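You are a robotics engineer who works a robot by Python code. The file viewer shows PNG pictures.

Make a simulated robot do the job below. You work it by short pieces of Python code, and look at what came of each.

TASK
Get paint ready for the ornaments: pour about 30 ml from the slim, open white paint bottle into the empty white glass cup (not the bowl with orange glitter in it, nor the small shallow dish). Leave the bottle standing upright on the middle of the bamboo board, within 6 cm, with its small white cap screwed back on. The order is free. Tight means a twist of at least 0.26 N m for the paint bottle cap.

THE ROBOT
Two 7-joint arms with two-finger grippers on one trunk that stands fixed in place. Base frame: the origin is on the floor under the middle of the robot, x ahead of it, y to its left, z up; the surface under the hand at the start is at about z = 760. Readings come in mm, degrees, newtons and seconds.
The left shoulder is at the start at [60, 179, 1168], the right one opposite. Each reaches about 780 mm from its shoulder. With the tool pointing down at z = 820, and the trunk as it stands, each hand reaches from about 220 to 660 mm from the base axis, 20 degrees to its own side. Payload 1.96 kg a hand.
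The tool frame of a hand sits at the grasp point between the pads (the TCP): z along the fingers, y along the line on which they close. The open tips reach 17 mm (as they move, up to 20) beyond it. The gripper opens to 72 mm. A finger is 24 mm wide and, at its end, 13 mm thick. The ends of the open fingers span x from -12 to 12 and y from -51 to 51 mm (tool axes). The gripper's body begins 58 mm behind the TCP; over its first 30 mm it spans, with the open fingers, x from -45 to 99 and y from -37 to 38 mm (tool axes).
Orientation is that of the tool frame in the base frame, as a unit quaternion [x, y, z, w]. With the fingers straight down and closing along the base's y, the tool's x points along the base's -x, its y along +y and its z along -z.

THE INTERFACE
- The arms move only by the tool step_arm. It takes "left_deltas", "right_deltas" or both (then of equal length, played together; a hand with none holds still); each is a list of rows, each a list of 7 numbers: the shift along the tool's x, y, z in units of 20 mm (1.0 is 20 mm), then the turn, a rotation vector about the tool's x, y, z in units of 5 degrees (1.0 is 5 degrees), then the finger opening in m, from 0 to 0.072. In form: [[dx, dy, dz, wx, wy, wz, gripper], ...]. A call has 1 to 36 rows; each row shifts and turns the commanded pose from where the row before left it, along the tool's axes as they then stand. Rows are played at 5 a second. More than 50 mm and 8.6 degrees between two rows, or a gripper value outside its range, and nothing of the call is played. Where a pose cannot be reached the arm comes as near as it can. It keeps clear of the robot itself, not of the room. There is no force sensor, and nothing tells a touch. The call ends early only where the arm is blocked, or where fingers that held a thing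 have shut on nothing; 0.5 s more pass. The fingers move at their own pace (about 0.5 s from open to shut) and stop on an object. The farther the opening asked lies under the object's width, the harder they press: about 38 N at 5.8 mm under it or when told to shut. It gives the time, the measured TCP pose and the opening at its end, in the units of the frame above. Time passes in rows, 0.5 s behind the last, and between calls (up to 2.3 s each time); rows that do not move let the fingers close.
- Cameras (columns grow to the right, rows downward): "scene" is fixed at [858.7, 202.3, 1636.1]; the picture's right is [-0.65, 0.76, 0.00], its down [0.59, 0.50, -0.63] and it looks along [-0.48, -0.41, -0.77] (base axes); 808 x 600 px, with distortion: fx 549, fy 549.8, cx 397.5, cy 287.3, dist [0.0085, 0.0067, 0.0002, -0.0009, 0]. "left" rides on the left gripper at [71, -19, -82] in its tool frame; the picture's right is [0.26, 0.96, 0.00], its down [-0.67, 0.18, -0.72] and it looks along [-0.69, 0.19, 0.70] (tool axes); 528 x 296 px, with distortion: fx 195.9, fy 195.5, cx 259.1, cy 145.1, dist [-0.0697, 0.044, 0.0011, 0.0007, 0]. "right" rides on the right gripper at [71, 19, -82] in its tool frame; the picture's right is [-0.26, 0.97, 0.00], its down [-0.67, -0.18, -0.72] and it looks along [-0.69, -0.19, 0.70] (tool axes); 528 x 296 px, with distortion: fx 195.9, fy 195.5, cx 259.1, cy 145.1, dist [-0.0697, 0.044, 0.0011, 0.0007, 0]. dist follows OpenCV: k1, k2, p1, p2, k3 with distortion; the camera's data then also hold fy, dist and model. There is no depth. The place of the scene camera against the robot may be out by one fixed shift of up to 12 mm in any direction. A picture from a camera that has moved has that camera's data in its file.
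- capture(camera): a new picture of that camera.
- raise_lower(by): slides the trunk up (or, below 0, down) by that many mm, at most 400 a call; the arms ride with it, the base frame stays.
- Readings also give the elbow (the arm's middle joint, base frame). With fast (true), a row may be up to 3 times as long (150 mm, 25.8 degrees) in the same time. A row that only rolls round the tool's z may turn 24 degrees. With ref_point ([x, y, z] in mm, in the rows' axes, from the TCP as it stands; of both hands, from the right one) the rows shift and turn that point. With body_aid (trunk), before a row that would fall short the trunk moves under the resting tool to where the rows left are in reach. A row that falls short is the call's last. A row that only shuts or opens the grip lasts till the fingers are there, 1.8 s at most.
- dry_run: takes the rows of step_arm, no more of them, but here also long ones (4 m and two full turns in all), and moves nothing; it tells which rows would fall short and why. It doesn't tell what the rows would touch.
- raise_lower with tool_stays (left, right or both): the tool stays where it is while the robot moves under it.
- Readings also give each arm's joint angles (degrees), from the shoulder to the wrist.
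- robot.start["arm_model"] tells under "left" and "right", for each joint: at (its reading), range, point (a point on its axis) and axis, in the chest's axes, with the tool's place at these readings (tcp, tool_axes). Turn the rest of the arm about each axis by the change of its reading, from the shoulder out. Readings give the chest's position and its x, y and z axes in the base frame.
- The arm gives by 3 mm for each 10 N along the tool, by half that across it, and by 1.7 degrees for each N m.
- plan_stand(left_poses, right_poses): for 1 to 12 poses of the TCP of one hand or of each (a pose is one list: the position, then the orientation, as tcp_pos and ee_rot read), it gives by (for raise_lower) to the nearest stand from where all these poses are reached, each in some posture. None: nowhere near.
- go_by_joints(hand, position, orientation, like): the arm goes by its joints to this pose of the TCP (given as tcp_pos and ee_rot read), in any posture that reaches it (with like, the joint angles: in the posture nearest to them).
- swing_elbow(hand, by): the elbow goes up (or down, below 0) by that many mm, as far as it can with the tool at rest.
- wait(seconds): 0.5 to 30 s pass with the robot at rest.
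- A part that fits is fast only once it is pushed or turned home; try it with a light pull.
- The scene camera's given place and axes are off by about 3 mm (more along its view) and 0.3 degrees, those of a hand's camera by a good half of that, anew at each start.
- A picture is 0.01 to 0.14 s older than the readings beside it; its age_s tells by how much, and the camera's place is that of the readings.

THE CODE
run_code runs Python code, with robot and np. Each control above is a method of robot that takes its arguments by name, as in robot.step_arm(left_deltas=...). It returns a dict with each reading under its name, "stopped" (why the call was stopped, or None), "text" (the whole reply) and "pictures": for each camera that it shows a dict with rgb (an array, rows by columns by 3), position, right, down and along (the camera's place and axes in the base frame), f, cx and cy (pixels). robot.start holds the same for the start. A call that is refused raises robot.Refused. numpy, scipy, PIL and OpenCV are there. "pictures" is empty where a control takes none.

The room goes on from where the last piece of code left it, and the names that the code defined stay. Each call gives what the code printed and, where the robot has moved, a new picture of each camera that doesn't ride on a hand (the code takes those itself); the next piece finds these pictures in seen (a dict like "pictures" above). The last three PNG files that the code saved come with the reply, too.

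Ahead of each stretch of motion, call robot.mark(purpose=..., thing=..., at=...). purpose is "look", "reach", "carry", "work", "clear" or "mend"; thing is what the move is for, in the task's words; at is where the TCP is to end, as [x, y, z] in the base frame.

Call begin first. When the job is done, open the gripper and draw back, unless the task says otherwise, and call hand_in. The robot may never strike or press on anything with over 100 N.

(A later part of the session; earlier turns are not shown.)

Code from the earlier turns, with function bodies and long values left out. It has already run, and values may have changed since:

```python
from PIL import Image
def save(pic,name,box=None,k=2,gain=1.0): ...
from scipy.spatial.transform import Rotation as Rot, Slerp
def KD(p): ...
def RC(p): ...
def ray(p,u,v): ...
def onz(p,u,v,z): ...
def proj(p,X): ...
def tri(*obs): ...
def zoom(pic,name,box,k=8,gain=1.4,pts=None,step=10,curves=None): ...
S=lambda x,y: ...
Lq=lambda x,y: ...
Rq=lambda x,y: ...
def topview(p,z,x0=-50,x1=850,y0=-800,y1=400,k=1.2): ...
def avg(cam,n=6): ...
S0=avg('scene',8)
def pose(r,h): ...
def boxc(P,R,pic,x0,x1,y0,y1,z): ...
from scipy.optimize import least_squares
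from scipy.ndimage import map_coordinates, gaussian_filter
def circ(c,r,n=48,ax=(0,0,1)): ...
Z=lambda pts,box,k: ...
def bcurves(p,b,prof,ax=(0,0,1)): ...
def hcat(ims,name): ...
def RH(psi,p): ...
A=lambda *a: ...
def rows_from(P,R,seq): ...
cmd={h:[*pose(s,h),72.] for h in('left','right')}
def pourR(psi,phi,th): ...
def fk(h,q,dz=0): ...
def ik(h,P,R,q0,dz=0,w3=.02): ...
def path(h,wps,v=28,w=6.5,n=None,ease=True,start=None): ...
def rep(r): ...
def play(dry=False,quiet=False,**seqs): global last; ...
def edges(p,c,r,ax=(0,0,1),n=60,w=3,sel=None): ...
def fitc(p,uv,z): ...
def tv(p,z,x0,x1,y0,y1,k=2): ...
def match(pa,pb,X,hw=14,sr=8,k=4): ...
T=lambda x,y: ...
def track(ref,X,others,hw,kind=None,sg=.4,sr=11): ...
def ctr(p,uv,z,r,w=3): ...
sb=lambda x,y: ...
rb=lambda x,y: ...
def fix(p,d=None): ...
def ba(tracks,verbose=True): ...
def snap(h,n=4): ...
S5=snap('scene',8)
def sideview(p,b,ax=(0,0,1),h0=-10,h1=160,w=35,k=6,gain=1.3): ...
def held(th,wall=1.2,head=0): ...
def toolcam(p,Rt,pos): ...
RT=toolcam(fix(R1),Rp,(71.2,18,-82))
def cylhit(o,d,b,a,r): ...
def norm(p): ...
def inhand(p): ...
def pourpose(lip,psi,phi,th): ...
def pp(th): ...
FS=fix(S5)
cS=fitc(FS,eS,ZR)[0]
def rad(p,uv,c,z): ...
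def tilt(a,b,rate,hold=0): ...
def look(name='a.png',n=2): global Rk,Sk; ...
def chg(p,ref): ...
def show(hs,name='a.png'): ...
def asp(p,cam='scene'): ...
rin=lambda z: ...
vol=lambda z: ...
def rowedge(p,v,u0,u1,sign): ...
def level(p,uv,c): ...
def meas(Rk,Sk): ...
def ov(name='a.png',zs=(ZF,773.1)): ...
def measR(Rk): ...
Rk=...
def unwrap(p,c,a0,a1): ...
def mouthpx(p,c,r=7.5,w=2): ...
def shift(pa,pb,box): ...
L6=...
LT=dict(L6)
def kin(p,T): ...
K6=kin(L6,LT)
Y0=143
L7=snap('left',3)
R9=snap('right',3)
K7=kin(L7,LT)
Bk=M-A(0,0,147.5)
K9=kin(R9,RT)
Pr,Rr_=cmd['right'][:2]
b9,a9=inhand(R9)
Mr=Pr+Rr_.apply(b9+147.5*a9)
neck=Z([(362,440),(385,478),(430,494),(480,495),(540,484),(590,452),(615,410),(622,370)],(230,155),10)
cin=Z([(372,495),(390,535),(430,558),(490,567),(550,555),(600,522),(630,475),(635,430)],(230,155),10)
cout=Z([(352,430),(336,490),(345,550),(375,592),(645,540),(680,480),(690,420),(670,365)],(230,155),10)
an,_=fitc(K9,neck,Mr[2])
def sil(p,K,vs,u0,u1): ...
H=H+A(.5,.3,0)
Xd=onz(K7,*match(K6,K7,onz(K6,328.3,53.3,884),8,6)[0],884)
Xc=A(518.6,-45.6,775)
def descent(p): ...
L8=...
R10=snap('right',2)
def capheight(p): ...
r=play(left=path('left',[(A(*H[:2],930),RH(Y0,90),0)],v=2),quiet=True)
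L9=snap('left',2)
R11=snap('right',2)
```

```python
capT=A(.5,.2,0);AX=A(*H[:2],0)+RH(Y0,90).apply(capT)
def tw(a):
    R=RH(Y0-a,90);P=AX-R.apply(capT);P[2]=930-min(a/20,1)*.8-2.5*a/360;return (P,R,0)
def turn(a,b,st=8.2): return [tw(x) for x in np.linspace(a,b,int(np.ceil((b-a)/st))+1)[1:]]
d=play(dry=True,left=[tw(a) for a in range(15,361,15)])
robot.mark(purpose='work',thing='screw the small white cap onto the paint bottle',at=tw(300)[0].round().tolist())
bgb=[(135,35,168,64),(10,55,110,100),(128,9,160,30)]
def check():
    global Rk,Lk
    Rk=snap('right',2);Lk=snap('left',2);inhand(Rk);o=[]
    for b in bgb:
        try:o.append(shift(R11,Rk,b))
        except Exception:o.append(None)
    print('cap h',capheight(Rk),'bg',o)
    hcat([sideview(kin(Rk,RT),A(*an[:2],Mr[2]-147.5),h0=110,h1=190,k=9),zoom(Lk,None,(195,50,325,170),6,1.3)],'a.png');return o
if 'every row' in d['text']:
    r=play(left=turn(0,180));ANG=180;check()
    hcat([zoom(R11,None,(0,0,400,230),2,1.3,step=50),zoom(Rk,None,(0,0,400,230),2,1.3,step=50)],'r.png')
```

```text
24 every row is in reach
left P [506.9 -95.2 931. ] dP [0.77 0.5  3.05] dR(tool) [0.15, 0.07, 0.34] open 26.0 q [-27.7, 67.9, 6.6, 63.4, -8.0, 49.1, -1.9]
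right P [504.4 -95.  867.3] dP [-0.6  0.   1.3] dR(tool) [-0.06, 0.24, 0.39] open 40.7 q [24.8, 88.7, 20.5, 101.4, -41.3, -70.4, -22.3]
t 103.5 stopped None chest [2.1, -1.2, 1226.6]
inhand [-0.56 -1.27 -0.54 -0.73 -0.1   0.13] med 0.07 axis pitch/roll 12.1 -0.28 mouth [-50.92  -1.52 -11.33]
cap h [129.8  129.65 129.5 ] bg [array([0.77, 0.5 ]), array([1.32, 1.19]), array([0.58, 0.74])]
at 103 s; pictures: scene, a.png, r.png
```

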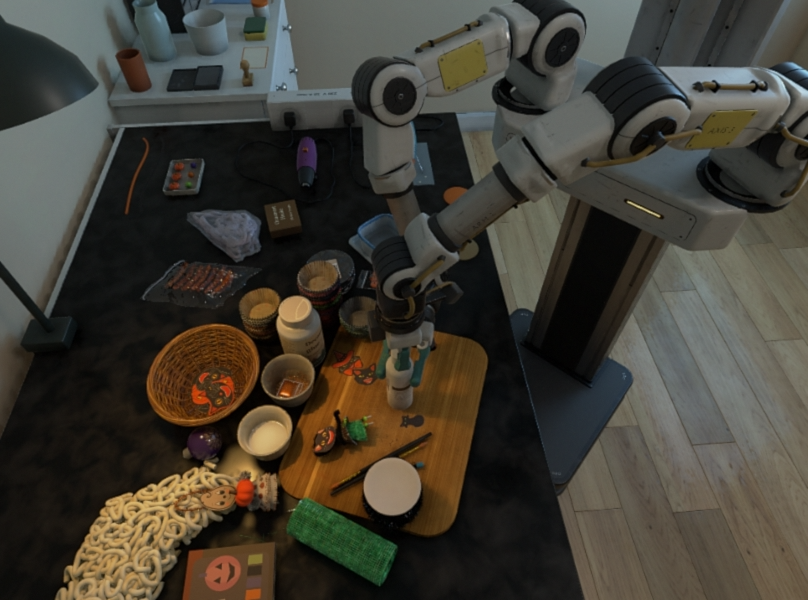

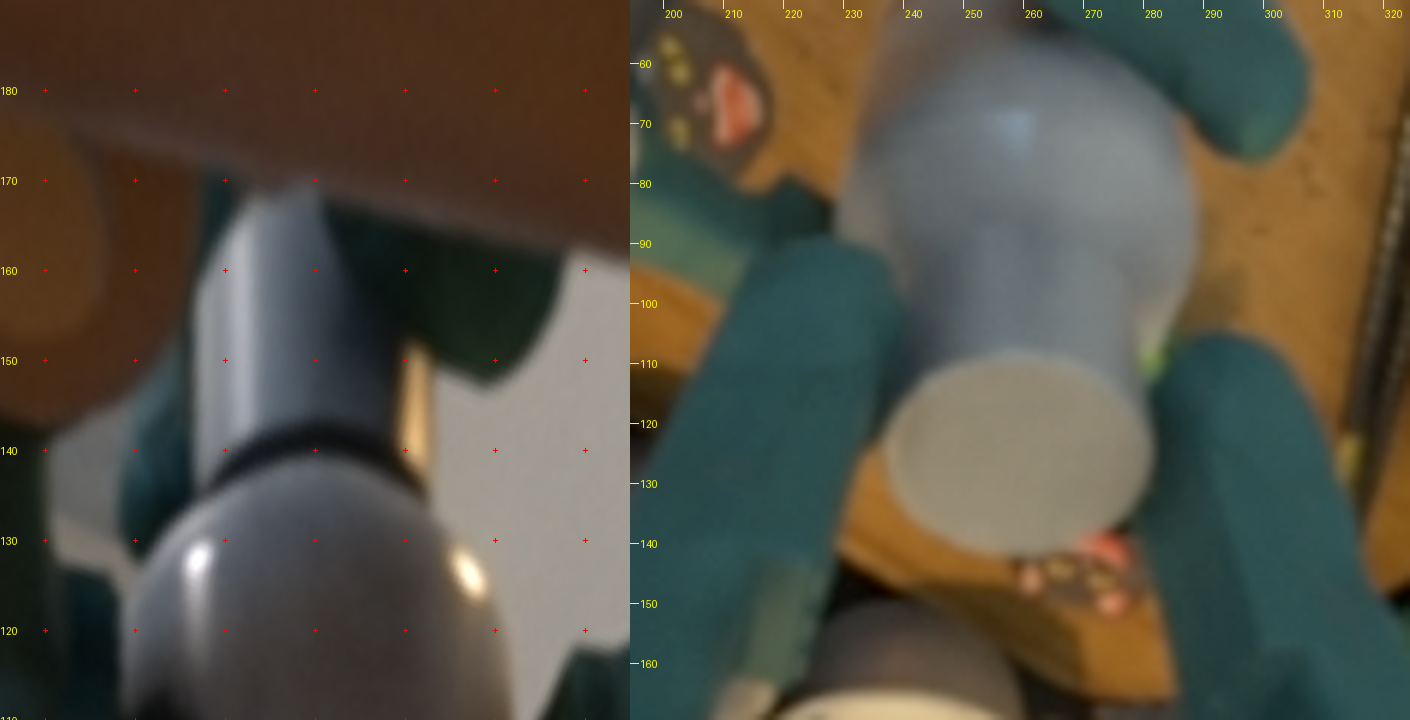

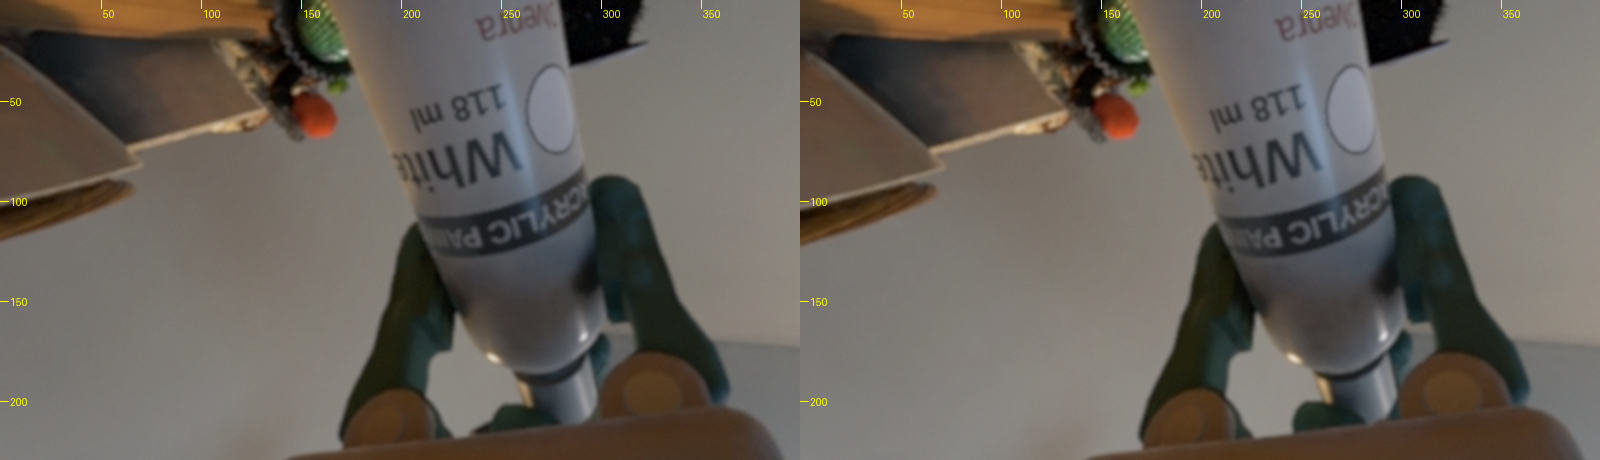

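```python
def lagz(r):
    return (cmd['left'][1].inv()*pose(r,'left')[1]).as_rotvec(degrees=True)[2],(cmd['right'][1].inv()*pose(r,'right')[1]).as_rotvec(degrees=True)[0]
twl=[]
for a in(228,252,276,300,324):
    r=play(left=turn(ANG,a),quiet=True);ANG=a;lz,rx=lagz(r)
    print('==',a,'left lag',round(lz,2),'right give',round(rx,2),np.array(r['left_tcp_pos'])-cmd['left'][0],r['left_opening'],r['left_joint angles'],r['right_joint angles'],r['stopped'])
    o=check();twl.append((a,Rk,Lk,r))
    if lz<-.55 or r['stopped'] or abs(o[0][0]-.77)>1.6:break
```

```text
== 228 left lag 0.22 right give 0.03 [1.2  0.66 2.88] 26.0 [-22.7, 68.8, 15.5, 63.4, -18.8, 50.1, -44.5] [24.8, 88.7, 20.5, 101.5, -41.4, -70.6, -22.4] None
inhand [-0.56 -1.26 -0.52 -0.77 -0.08  0.12] med 0.07 axis pitch/roll 12.08 -0.28 mouth [-50.92  -1.51 -11.3 ]
cap h [129.25 129.05 129.2 ] bg [array([0.67, 0.07]), array([1.05, 0.77]), array([0.46, 0.24])]
== 252 left lag 0.12 right give -0.19 [0.6  0.55 2.45] 26.0 [-20.3, 69.5, 19.7, 63.6, -24.0, 50.7, -65.8] [24.8, 88.8, 20.4, 101.5, -41.6, -70.9, -22.5] None
inhand [-0.57 -1.25 -0.52 -0.78 -0.1   0.1 ] med 0.07 axis pitch/roll 12.1 -0.27 mouth [-50.92  -1.49 -11.31]
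cap h [128.95 128.9  128.95] bg [array([ 0.39, -0.49]), array([0.61, 0.33]), array([ 0.3 , -0.07])]
== 276 left lag -0.03 right give -0.03 [0.53 0.47 2.32] 26.0 [-18.1, 70.3, 23.8, 63.6, -29.0, 51.6, -87.4] [24.8, 88.8, 20.4, 101.5, -41.5, -71.0, -22.6] None
inhand [-0.57 -1.26 -0.51 -0.76 -0.12  0.11] med 0.06 axis pitch/roll 12.12 -0.27 mouth [-50.92  -1.5  -11.33]
cap h [128.6  128.65 128.55] bg [array([-0.03, -0.66]), array([ 0.2 , -0.12]), array([-0.03, -0.38])]
== 300 left lag 0.04 right give -0.03 [1.39 0.45 0.78] 26.0 [-16.1, 71.4, 27.7, 63.4, -33.8, 52.7, -109.3] [24.8, 88.8, 20.4, 101.5, -41.5, -70.9, -22.6] None
inhand [-0.57 -1.26 -0.5  -0.77 -0.15  0.11] med 0.07 axis pitch/roll 12.15 -0.27 mouth [-50.92  -1.51 -11.34]
cap h [128.65 128.4  128.45] bg [array([ 0.15, -0.7 ]), array([ 0.3 , -0.16]), array([ 0.04, -0.38])]
== 324 left lag 0.03 right give 0.07 [ 1.04 -0.07  0.75] 26.0 [-15.5, 71.6, 29.0, 63.5, -35.5, 53.0, -132.4] [25.4, 88.9, 20.9, 101.7, -41.8, -70.6, -23.2] None
inhand [-0.56 -1.26 -0.5  -0.8  -0.19  0.11] med 0.07 axis pitch/roll 12.19 -0.27 mouth [-50.9   -1.5  -11.37]
cap h [128.4 128.2 128.3] bg [array([ 0.31, -0.75]), array([ 0.59, -0.29]), array([ 0.36, -0.39])]
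at 109 s; pictures: scene, a.png
```

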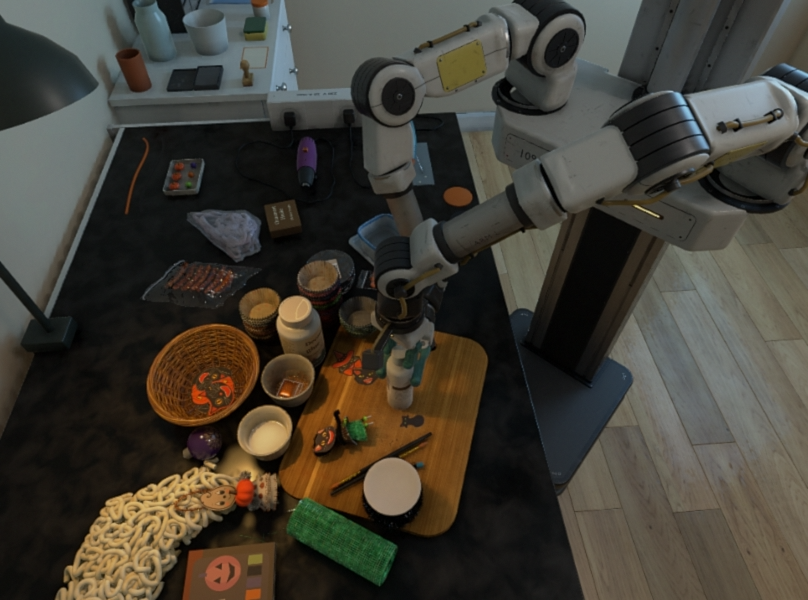

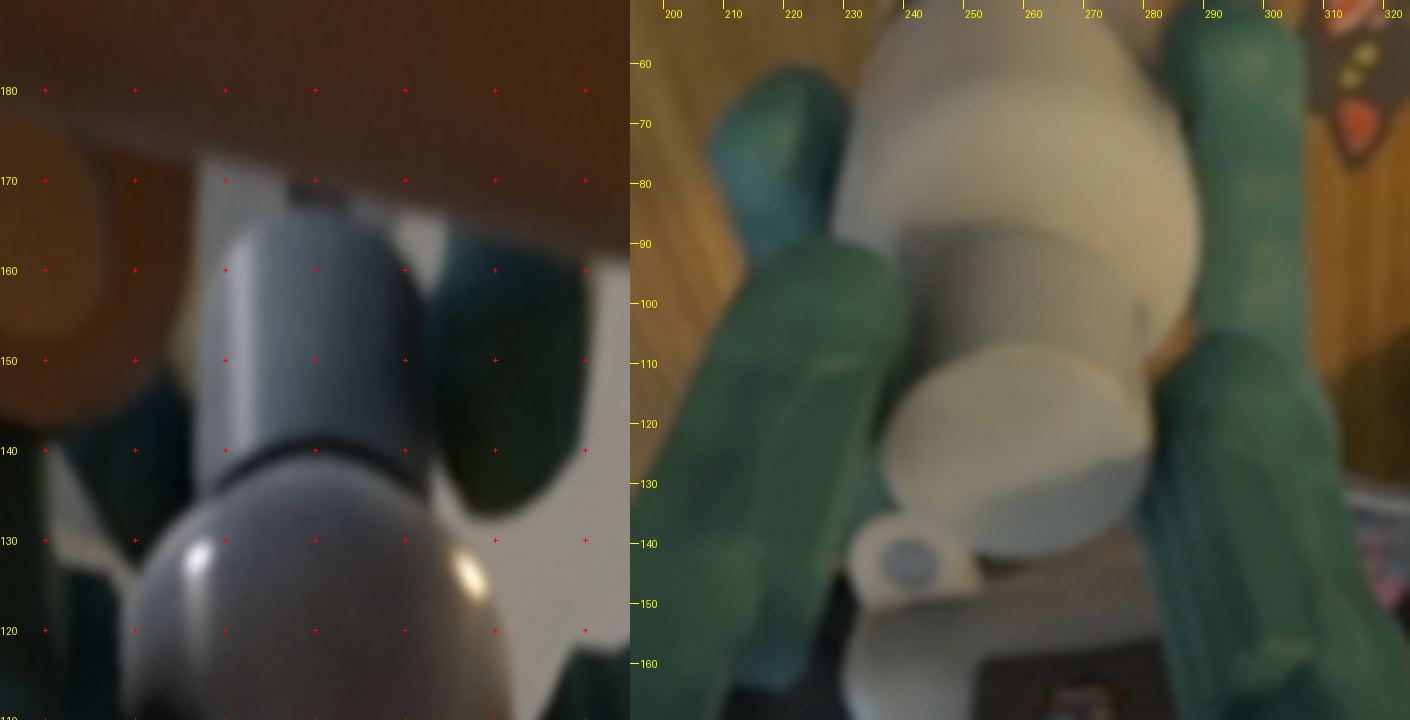

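```python
print([l for l in r['text'].split('\n') if 'allow' in l])
def tw(a):
    R=RH(Y0-a,90);P=AX-R.apply(capT);P[2]=930-.8-2.5*324/360-3.7*(a-324)/360;return (P,R,0)
play(dry=True,left=turn(324,380,4))
for a in(340,356):
    r=play(left=turn(ANG,a),quiet=True);ANG=a;lz,rx=lagz(r)
    print('==',a,'left lag',round(lz,2),'right give',round(rx,2),np.array(r['left_tcp_pos'])-cmd['left'][0],r['left_opening'],r['left_joint angles'],r['right_joint angles'],r['stopped'])
    o=check();twl.append((a,Rk,Lk,r))
    if lz<-.55 or r['stopped'] or abs(o[0][0]-.3)>1.6:break
print([l for l in r['text'].split('\n') if 'allow' in l])
```

```text
["left joints allow a turn about the tool's z of: [40.0, -340.0]"]
14 left hand would fall short: row 12 (row 12: joint 6, 7 at its end (1 is at the shoulder); short by 1.0 mm and 4.0 degrees; another posture of the arm reaches the last pose; with body_aid the robot looks for a place from which the rows are in reach)
== 340 left lag -0.33 right give 0.24 [1.17 0.3  0.61] 26.0 [-14.0, 72.4, 31.5, 63.6, -38.4, 53.5, -146.9] [25.4, 88.9, 21.0, 101.8, -41.4, -70.5, -23.5] None
inhand [-0.57 -1.27 -0.5  -0.75 -0.19  0.11] med 0.07 axis pitch/roll 12.19 -0.27 mouth [-50.9   -1.51 -11.38]
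cap h [128.25 128.15 128.15] bg [array([ 0.77, -0.71]), array([ 1.06, -0.63]), array([ 0.78, -0.24])]
== 356 left lag -0.48 right give 0.64 [0.36 0.1  1.38] 26.0 [-12.8, 73.1, 34.0, 63.7, -41.2, 54.2, -161.6] [25.4, 89.0, 21.2, 101.9, -40.8, -70.7, -23.8] None
inhand [-0.57 -1.27 -0.51 -0.75 -0.21  0.11] med 0.07 axis pitch/roll 12.21 -0.26 mouth [-50.9   -1.51 -11.4 ]
cap h [128.25 128.   128.1 ] bg [array([ 2.16, -1.  ]), array([ 3.44, -1.15]), array([ 2.19, -0.52])]
["left joints allow a turn about the tool's z of: [10.0, -360.0]"]
at 110 s; pictures: scene, a.png
```

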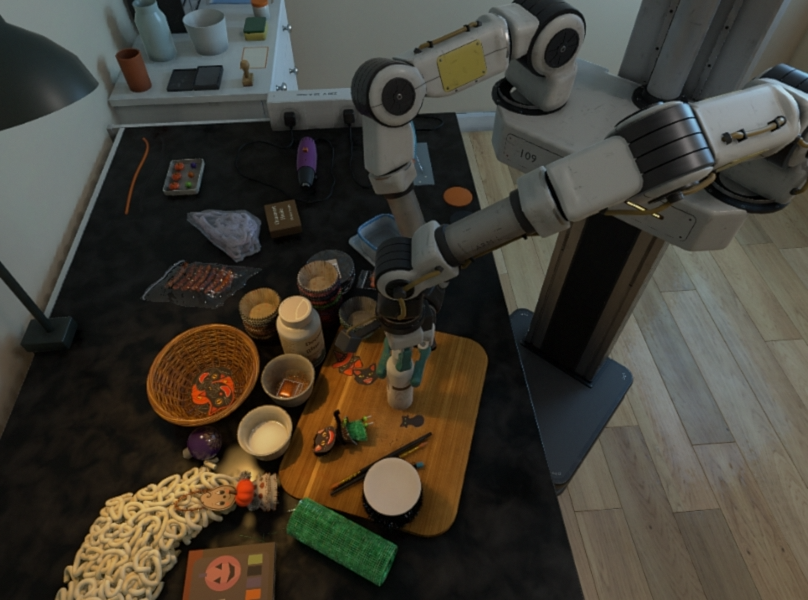

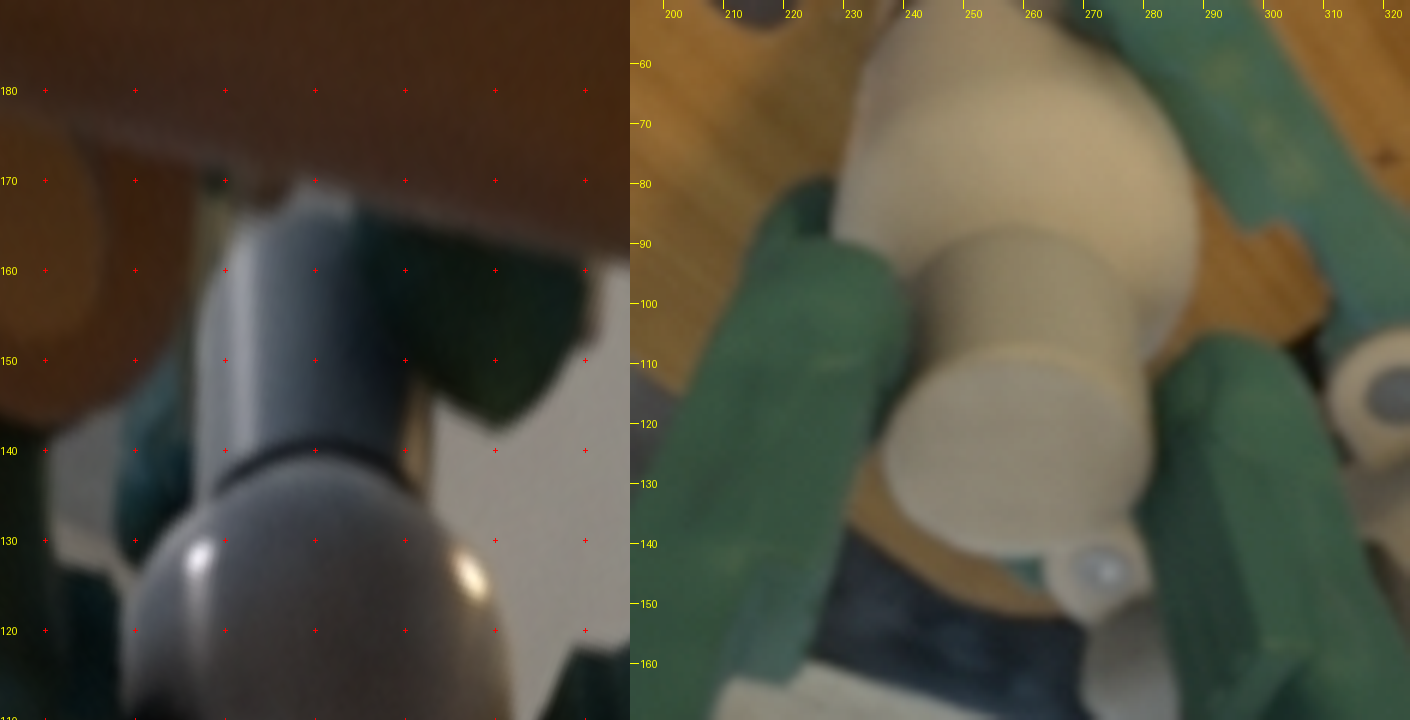

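```python
a=366
r=play(left=turn(ANG,a,4),quiet=True);ANG=a;lz,rx=lagz(r)
print('==',a,'left lag',round(lz,2),'right give',round(rx,2),np.array(r['left_tcp_pos'])-cmd['left'][0],r['left_opening'],r['left_joint angles'],r['right_joint angles'],r['stopped'])
o=check();twl.append((a,Rk,Lk,r));print(r['text'])
```

```text
== 366 left lag -0.69 right give 0.91 [0.18 0.25 1.28] 26.0 [-11.9, 73.5, 35.4, 63.9, -42.9, 54.5, -170.8] [25.4, 89.0, 21.2, 101.9, -40.7, -70.7, -23.9] None
inhand [-0.55 -1.26 -0.48 -0.79 -0.16  0.11] med 0.07 axis pitch/roll 12.16 -0.27 mouth [-50.9   -1.51 -11.33]
cap h [128.3  128.05 128.1 ] bg [array([ 2.15, -0.95]), array([ 3.42, -1.21]), array([ 2.2 , -0.53])]
t: 111.1
left_tcp_pos: [505.8, -94.5, 927.8]
left_ee_rot: [0.933, -0.361, 0.001, 0.002]
left_opening: 26.0
left_joint angles: [-11.9, 73.5, 35.4, 63.9, -42.9, 54.5, -170.8]
left_elbow: [318.3, 106.6, 1279.7]
right_tcp_pos: [504.9, -95.8, 866.6]
right_ee_rot: [-0.165, 0.759, 0.129, 0.617]
right_opening: 40.7
right_joint angles: [25.4, 89.0, 21.2, 101.9, -40.7, -70.7, -23.9]
right_elbow: [310.4, -284.9, 1201.5]
left joints allow a turn about the tool's z of: [0.0, -360.0]
trunk travel left (down, up): [-773.0, 217.0]
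chest position: [2.0, -0.9, 1228.2]
chest axes: [[1.0, 0.0, -0.002], [0.0, 1.0, 0.0008], [0.002, -0.0008, 1.0]]
at 111 s; pictures: scene, a.png
```

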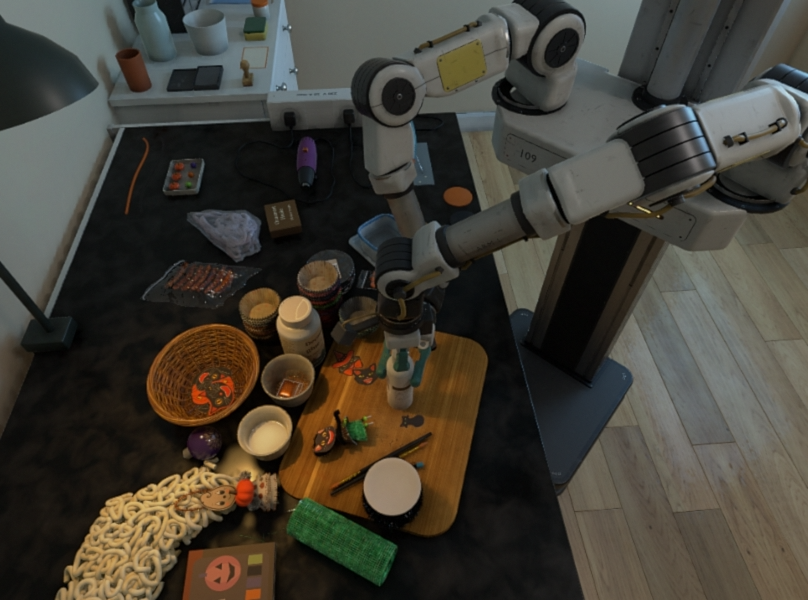

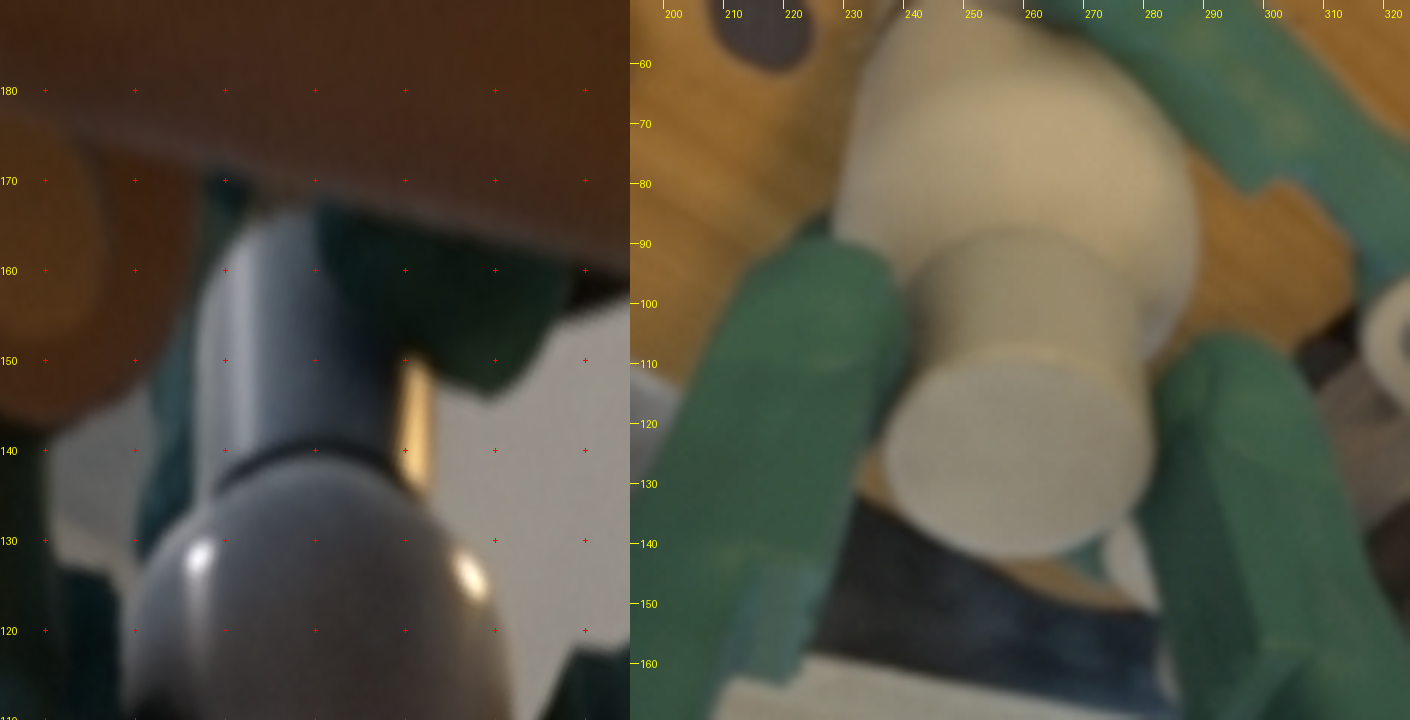

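```python
Rt=Rk;K=kin(Rt,RT)
for (b,D,obs_) in zip(bgb,(385,250,205),(2.15-.1,3.42-.3,2.2-.05)):
    uv=((b[0]+b[2])/2,(b[1]+b[3])/2);o_,d_=ray(K,*uv);X_=o_+D*d_;c_=A(505,-95,0)
    s1=proj(K,Rot.from_rotvec([0,0,1],degrees=True).apply(X_-c_)+c_)[0]-uv;print(s1,obs_/s1[0],'deg',obs_/s1[0]/1.7,'Nm')
P,R,_=cmd['left']
r=play(left=[(P+A(0,0,1.5),R,0),(P+A(0,0,3.2),R,0)]);check()
```

```text
[ 3.19 -0.99] 0.6434212349947055 deg 0.3784830794086503 Nm
[ 4.39 -1.14] 0.709913995805819 deg 0.41759646812107004 Nm
[ 2.54 -0.56] 0.8476473918550408 deg 0.49861611285590635 Nm
left P [505.6 -94.5 928.4] dP [-0.02  0.25 -1.32] dR(tool) [-0.06, 0.15, -0.69] open 26.0 q [-11.9, 73.2, 35.4, 64.3, -42.9, 54.4, -170.7]
right P [505.2 -94.9 866.6] dP [0.2 0.1 0.6] dR(tool) [0.49, 0.14, 0.09] open 40.7 q [25.4, 88.8, 21.2, 102.2, -41.0, -70.8, -23.8]
t 112.1 stopped None chest [3.1, -2.1, 1226.1]
inhand [-0.57 -1.27 -0.51 -0.76 -0.21  0.11] med 0.07 axis pitch/roll 12.21 -0.27 mouth [-50.91  -1.51 -11.4 ]
cap h [128.25 128.1  128.1 ] bg [array([ 1.48, -1.13]), array([ 2.04, -1.28]), array([ 1.12, -1.01])]
at 112 s; pictures: scene, a.png
```

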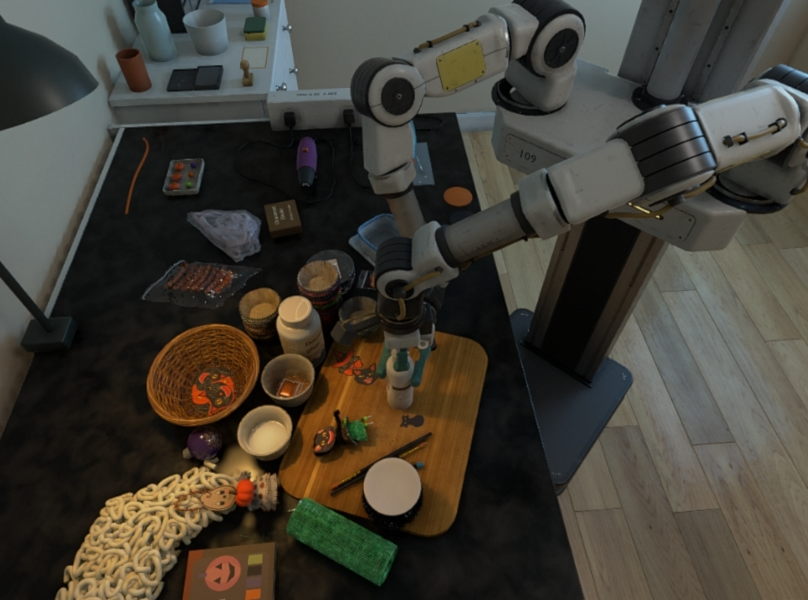

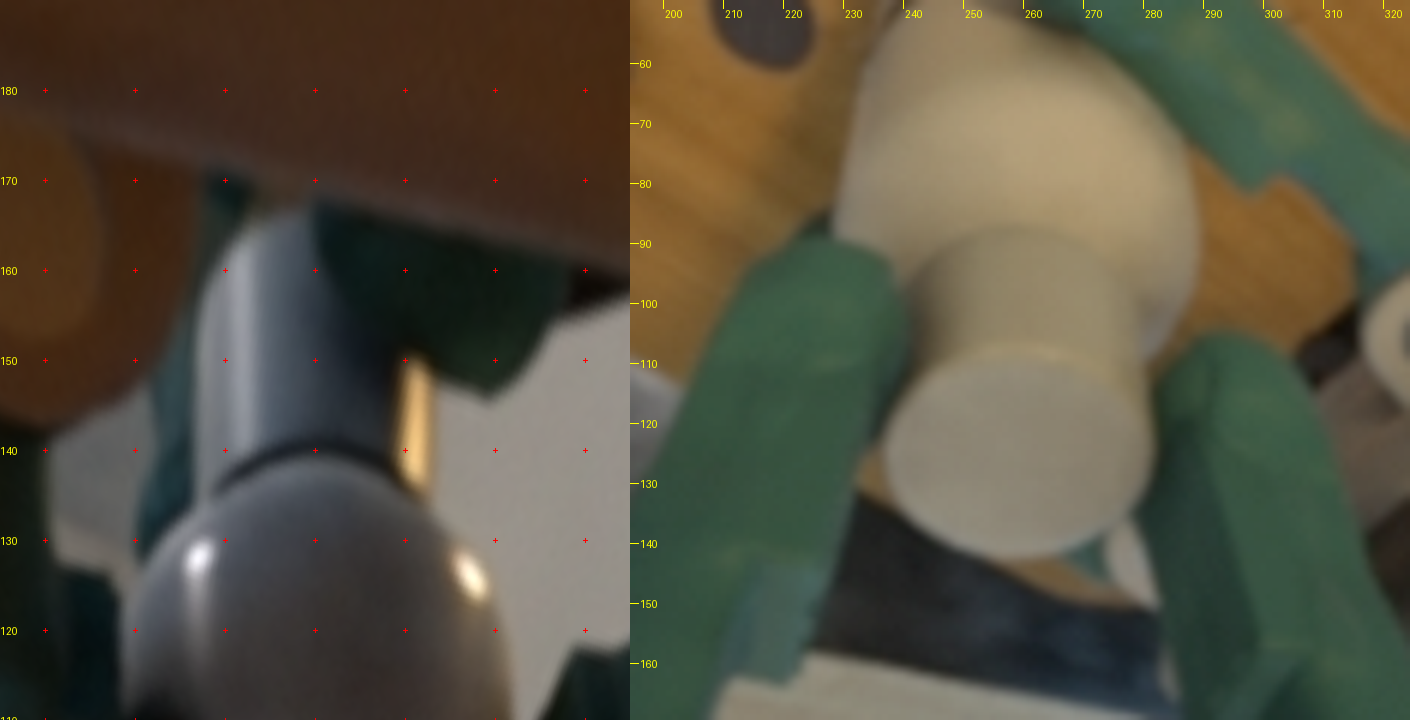

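```python
P,R,_=cmd['left']
q=[(P,R,44)]+path('left',[(P+A(0,0,32),RH(-218,90),44),(A(475,-20,995),RH(-185,90),64),(A(440,90,1020),RH(-150,90),72)],start=(P,R,44),v=24)
d=play(dry=True,left=q)
if 'every row' in d['text']:
    robot.mark(purpose='clear',thing='small white cap',at=[440,90,1020])
    r=play(left=q);check();S15=snap('scene',2)
    zoom(S15,'b.png',(360,320,445,430),9,1.3)
```

```text
16 every row is in reach
left P [ 441.1   88.8 1018.6] dP [ 1.1 -1.2 -1.4] dR(tool) [-0.06, 0.22, 0.09] open 69.5 q [3.5, 33.7, 19.4, 111.2, -17.7, 37.7, -123.2]
right P [505.4 -95.1 867.4] dP [ 0.4 -0.1  1.4] dR(tool) [-0.19, 0.07, -0.0] open 40.7 q [25.3, 88.9, 20.9, 101.6, -41.7, -70.4, -23.2]
t 116.8 stopped None chest [3.5, -0.5, 1227.4]
inhand [-0.58 -1.25 -0.49 -0.82 -0.19  0.07] med 0.07 axis pitch/roll 12.19 -0.25 mouth [-50.92  -1.47 -11.37]
cap h [128.4 128.1 128.1] bg [array([-0.18, -0.14]), array([-0.11,  0.12]), array([-0.37,  0.04])]
at 117 s; pictures: scene, a.png, b.png
```

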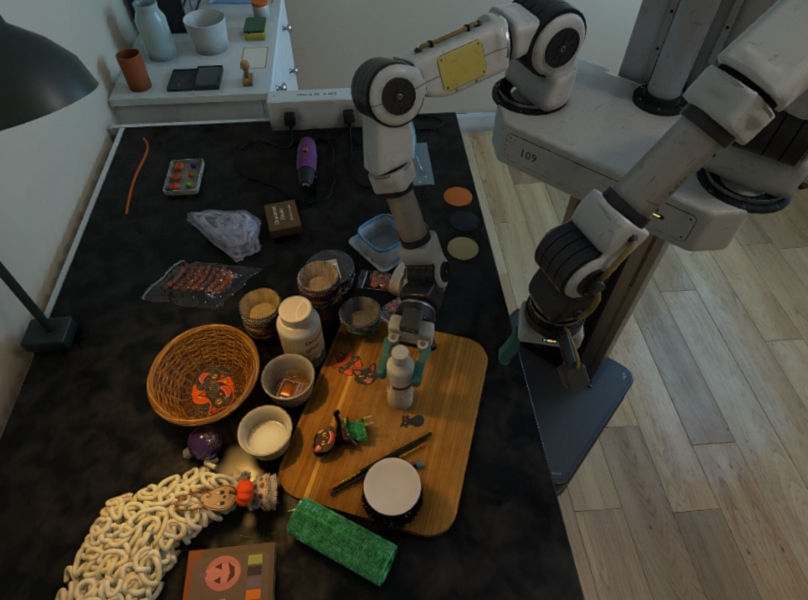

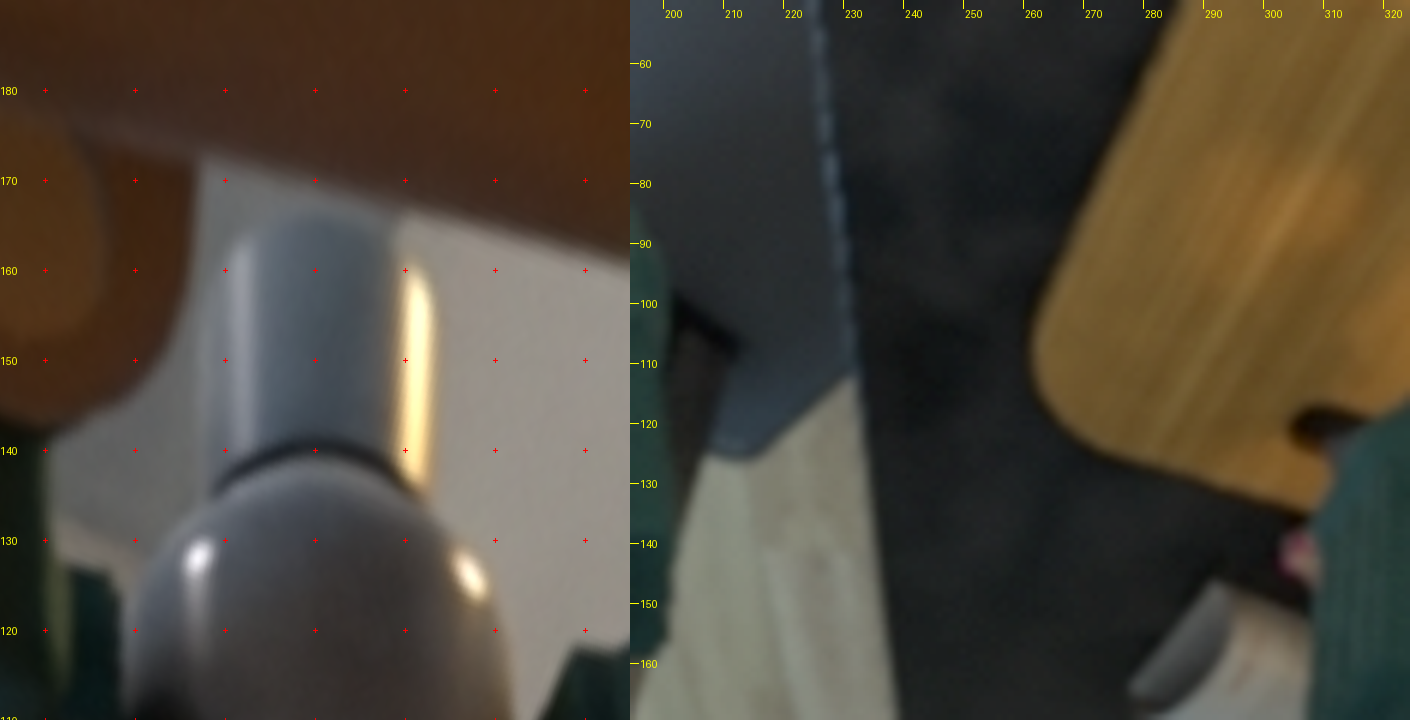

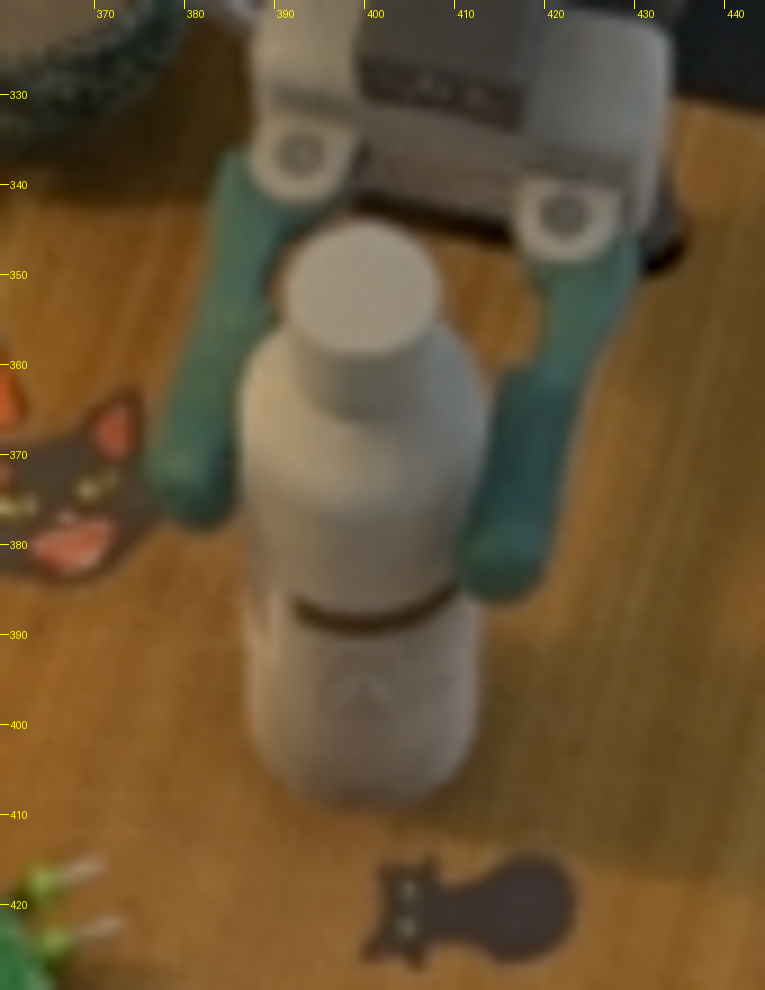

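```python
robot.mark(purpose='carry',thing='paint bottle',at=[505,-95,864])
Ra=Rk;P,R,_=cmd['right']
r=play(right=[(P-A(0,0,1),R,34),(P-A(0,0,2),R,34)])
Rb=snap('right',2);S16=snap('scene',2);inhand(Rb)
print([shift(Ra,Rb,b) for b in bgb],'expected v for 2 mm about',[round(2*205/D,2) for D in(385,250,205)]);print(shift(S15,S16,(388,342,412,394)),'expected 0.7')
```

```text
left P [ 439.9   89.9 1018.8] dP [-0.1 -0.1 -1.2] dR(tool) [-0.06, 0.22, 0.09] open 69.5 q [3.6, 33.7, 19.4, 111.1, -17.7, 37.8, -123.3]
right P [505.3 -95.  867.4] dP [0.3 0.  3.4] dR(tool) [-0.07, 0.08, -0.07] open 40.7 q [25.3, 89.0, 20.9, 101.4, -41.7, -70.3, -23.1]
t 117.4 stopped None chest [2.2, -0.6, 1227.6]
inhand [-0.58 -1.24 -0.51 -0.85 -0.2   0.07] med 0.06 axis pitch/roll 12.2 -0.25 mouth [-50.91  -1.47 -11.39]
[array([-0.05, -0.09]), array([-0.05, -0.12]), array([-0.04, -0.09])] expected v for 2 mm about [1.06, 1.64, 2.0]
[-0.    0.03] expected 0.7
at 117 s; pictures: scene
```

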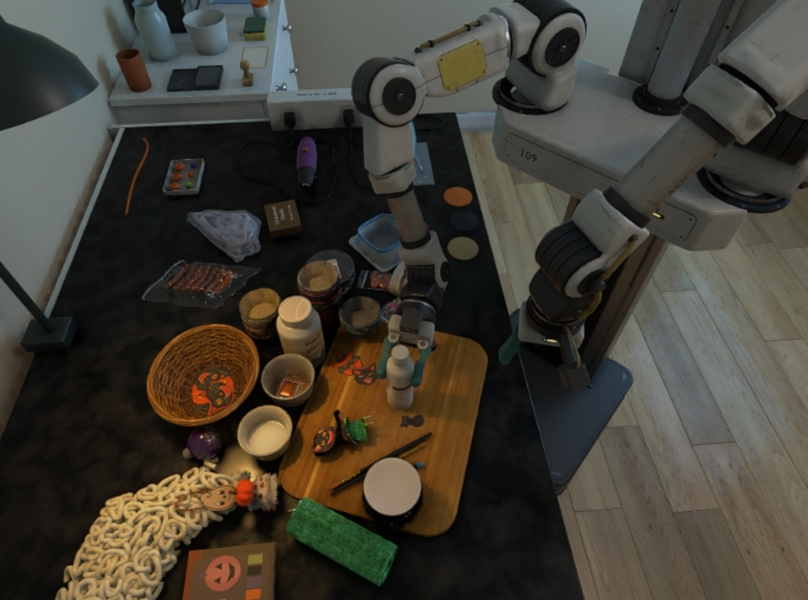

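```python
P=A(505,-95,866);R=cmd['right'][1];h25=A(np.cos(np.radians(25)),np.sin(np.radians(25)),0)
q=[(P,R,34),(P,R,50),(P,R,72)]+path('right',[(P-52*h25+A(0,0,28),R,72),(P-75*h25+A(0,0,80),RH(24,17),72),(P-85*h25+A(0,0,135),RH(22,28),72)],start=(P,R,72),v=20)
d=play(dry=True,right=q)
if 'every row' in d['text']:
    robot.mark(purpose='clear',thing='paint bottle',at=q[-1][0].round().tolist())
    r=play(right=q);S17=snap('scene',4)
    zoom(S17,'a.png',(200,290,500,550),4,1.3,step=50)
    df=np.abs(S17['rgbf']-S5['rgbf']).max(2);save(np.clip(df*4,0,255).astype(np.uint8),'b.png',k=1.6)
    FF=fix(S17);u,a_,_=mouthpx(FF,A(505,-96,923),13);print('bottle',a_,'board middle',onz(FF,*proj(S0,[529.5,-93.7,763])[0],773))
```

```text
14 every row is in reach
left P [ 440.7   90.6 1018.8] dP [ 0.7  0.6 -1.2] dR(tool) [-0.06, 0.22, 0.09] open 69.5 q [3.6, 33.7, 19.4, 111.0, -17.6, 37.8, -123.3]
right P [ 425.5 -128.9 1002. ] dP [-2.46  2.02  1.  ] dR(tool) [-0.25, 0.3, -0.15] open 71.7 q [34.8, 46.7, 26.2, 143.5, -25.6, -57.9, -22.9]
t 121.2 stopped None chest [2.4, -0.8, 1228.6]
bottle [503.6  -96.61  12.72] board middle [527.42 -95.85 773.  ]
at 121 s; pictures: scene, a.png, b.png
```

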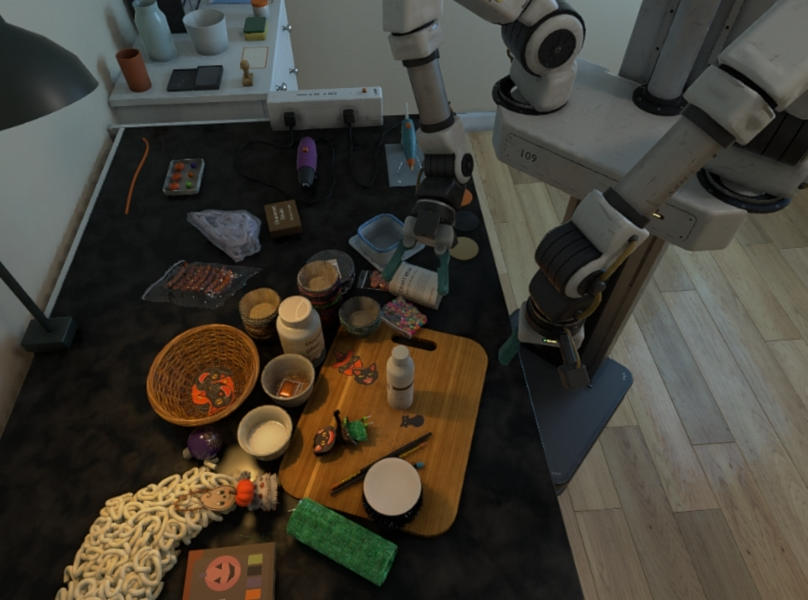

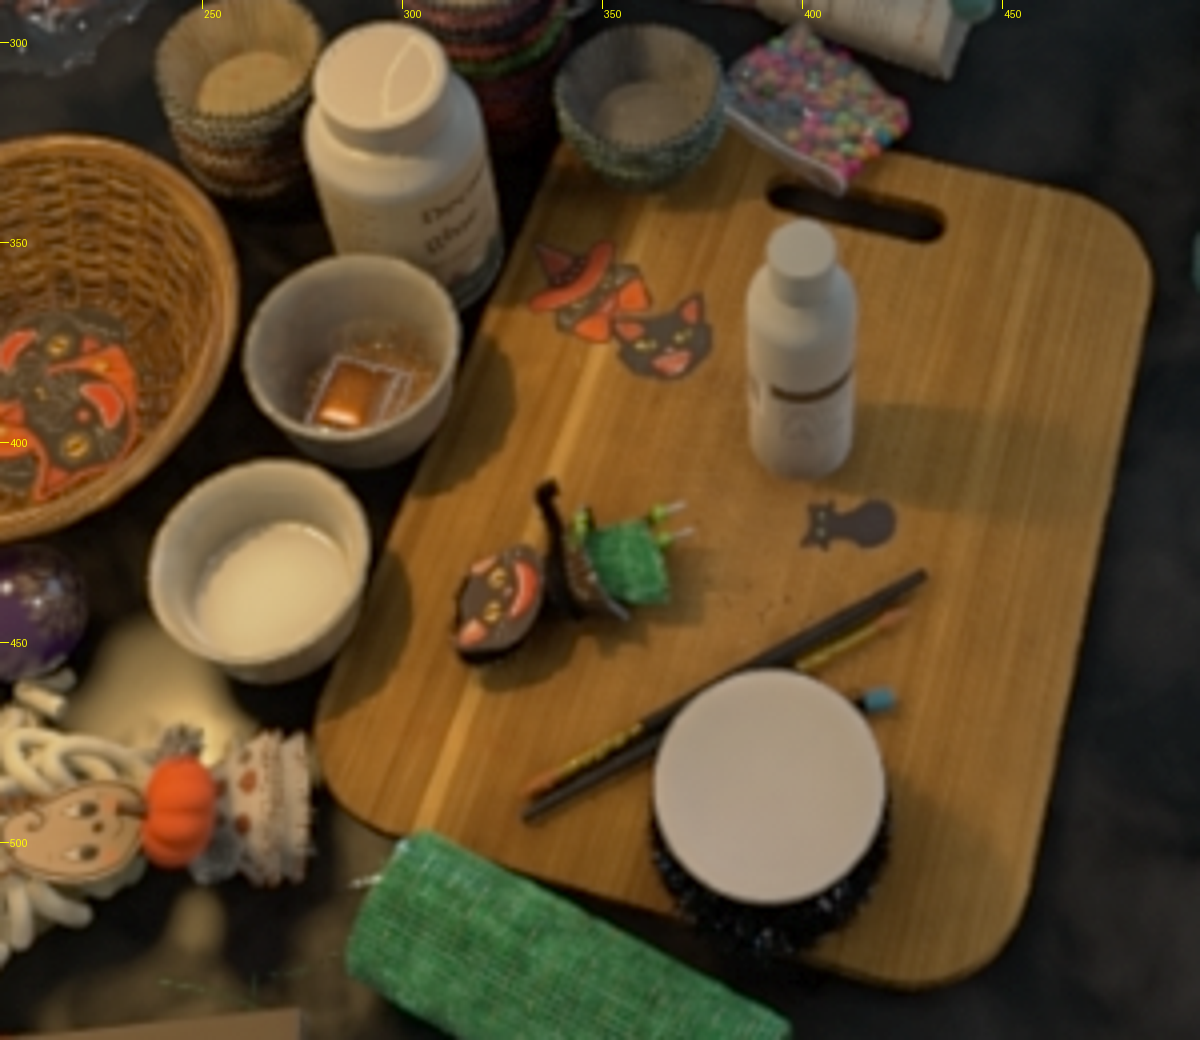

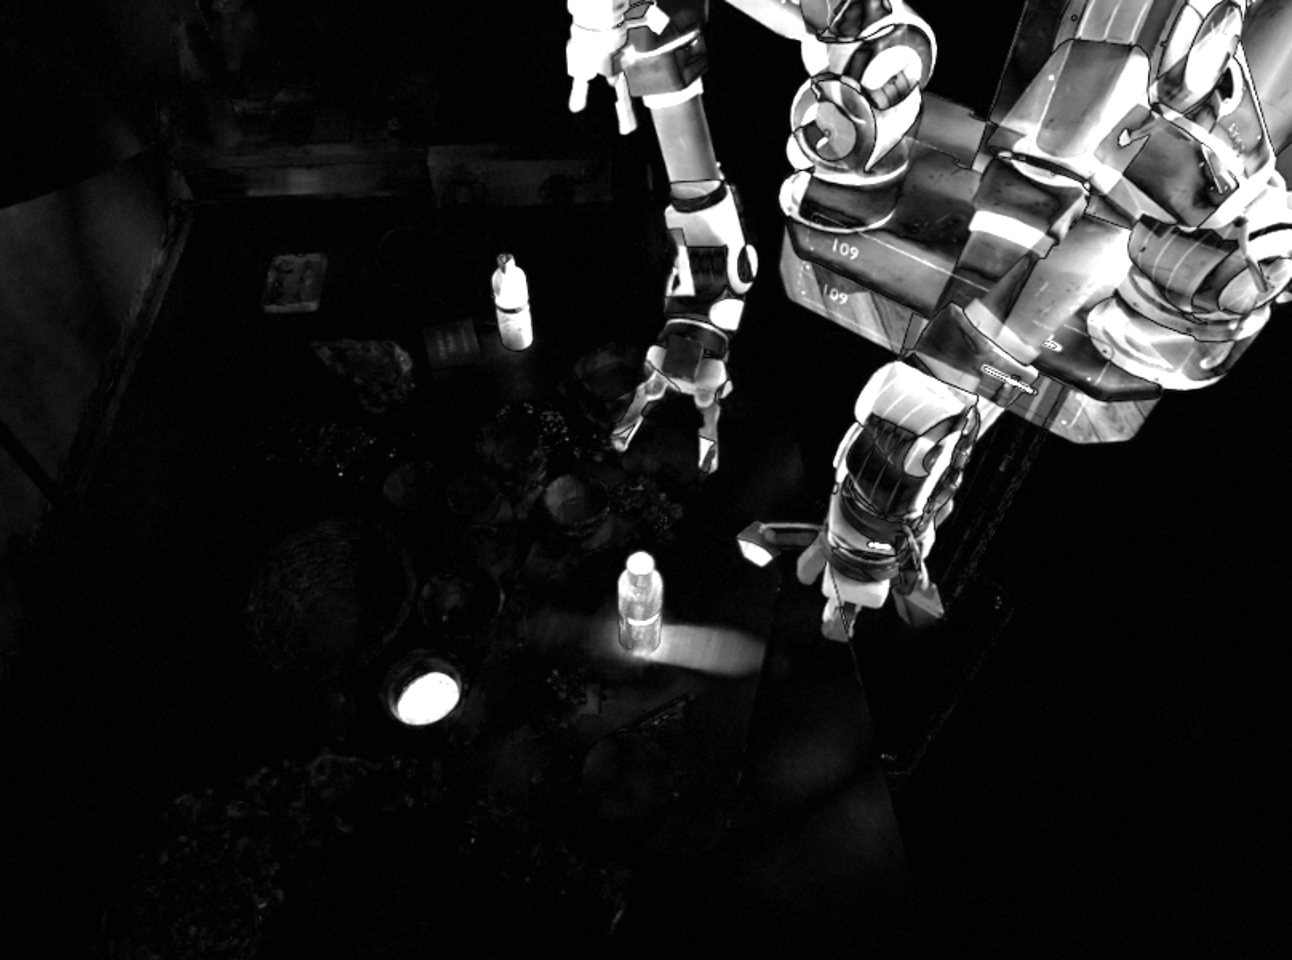

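```python
im=Image.new('RGB',(1000,660))
im.paste(unwrap(FS,cS,-200,0),(0,0));im.paste(unwrap(FF,cS,-200,0),(0,330));im.save('a.png')
zoom(S17,'b.png',(228,398,300,466),13,1.2,curves=[proj(FF,circ([*cS[:2],773],rin(773)))])
```

```text
at 121 s; pictures: a.png, b.png
```

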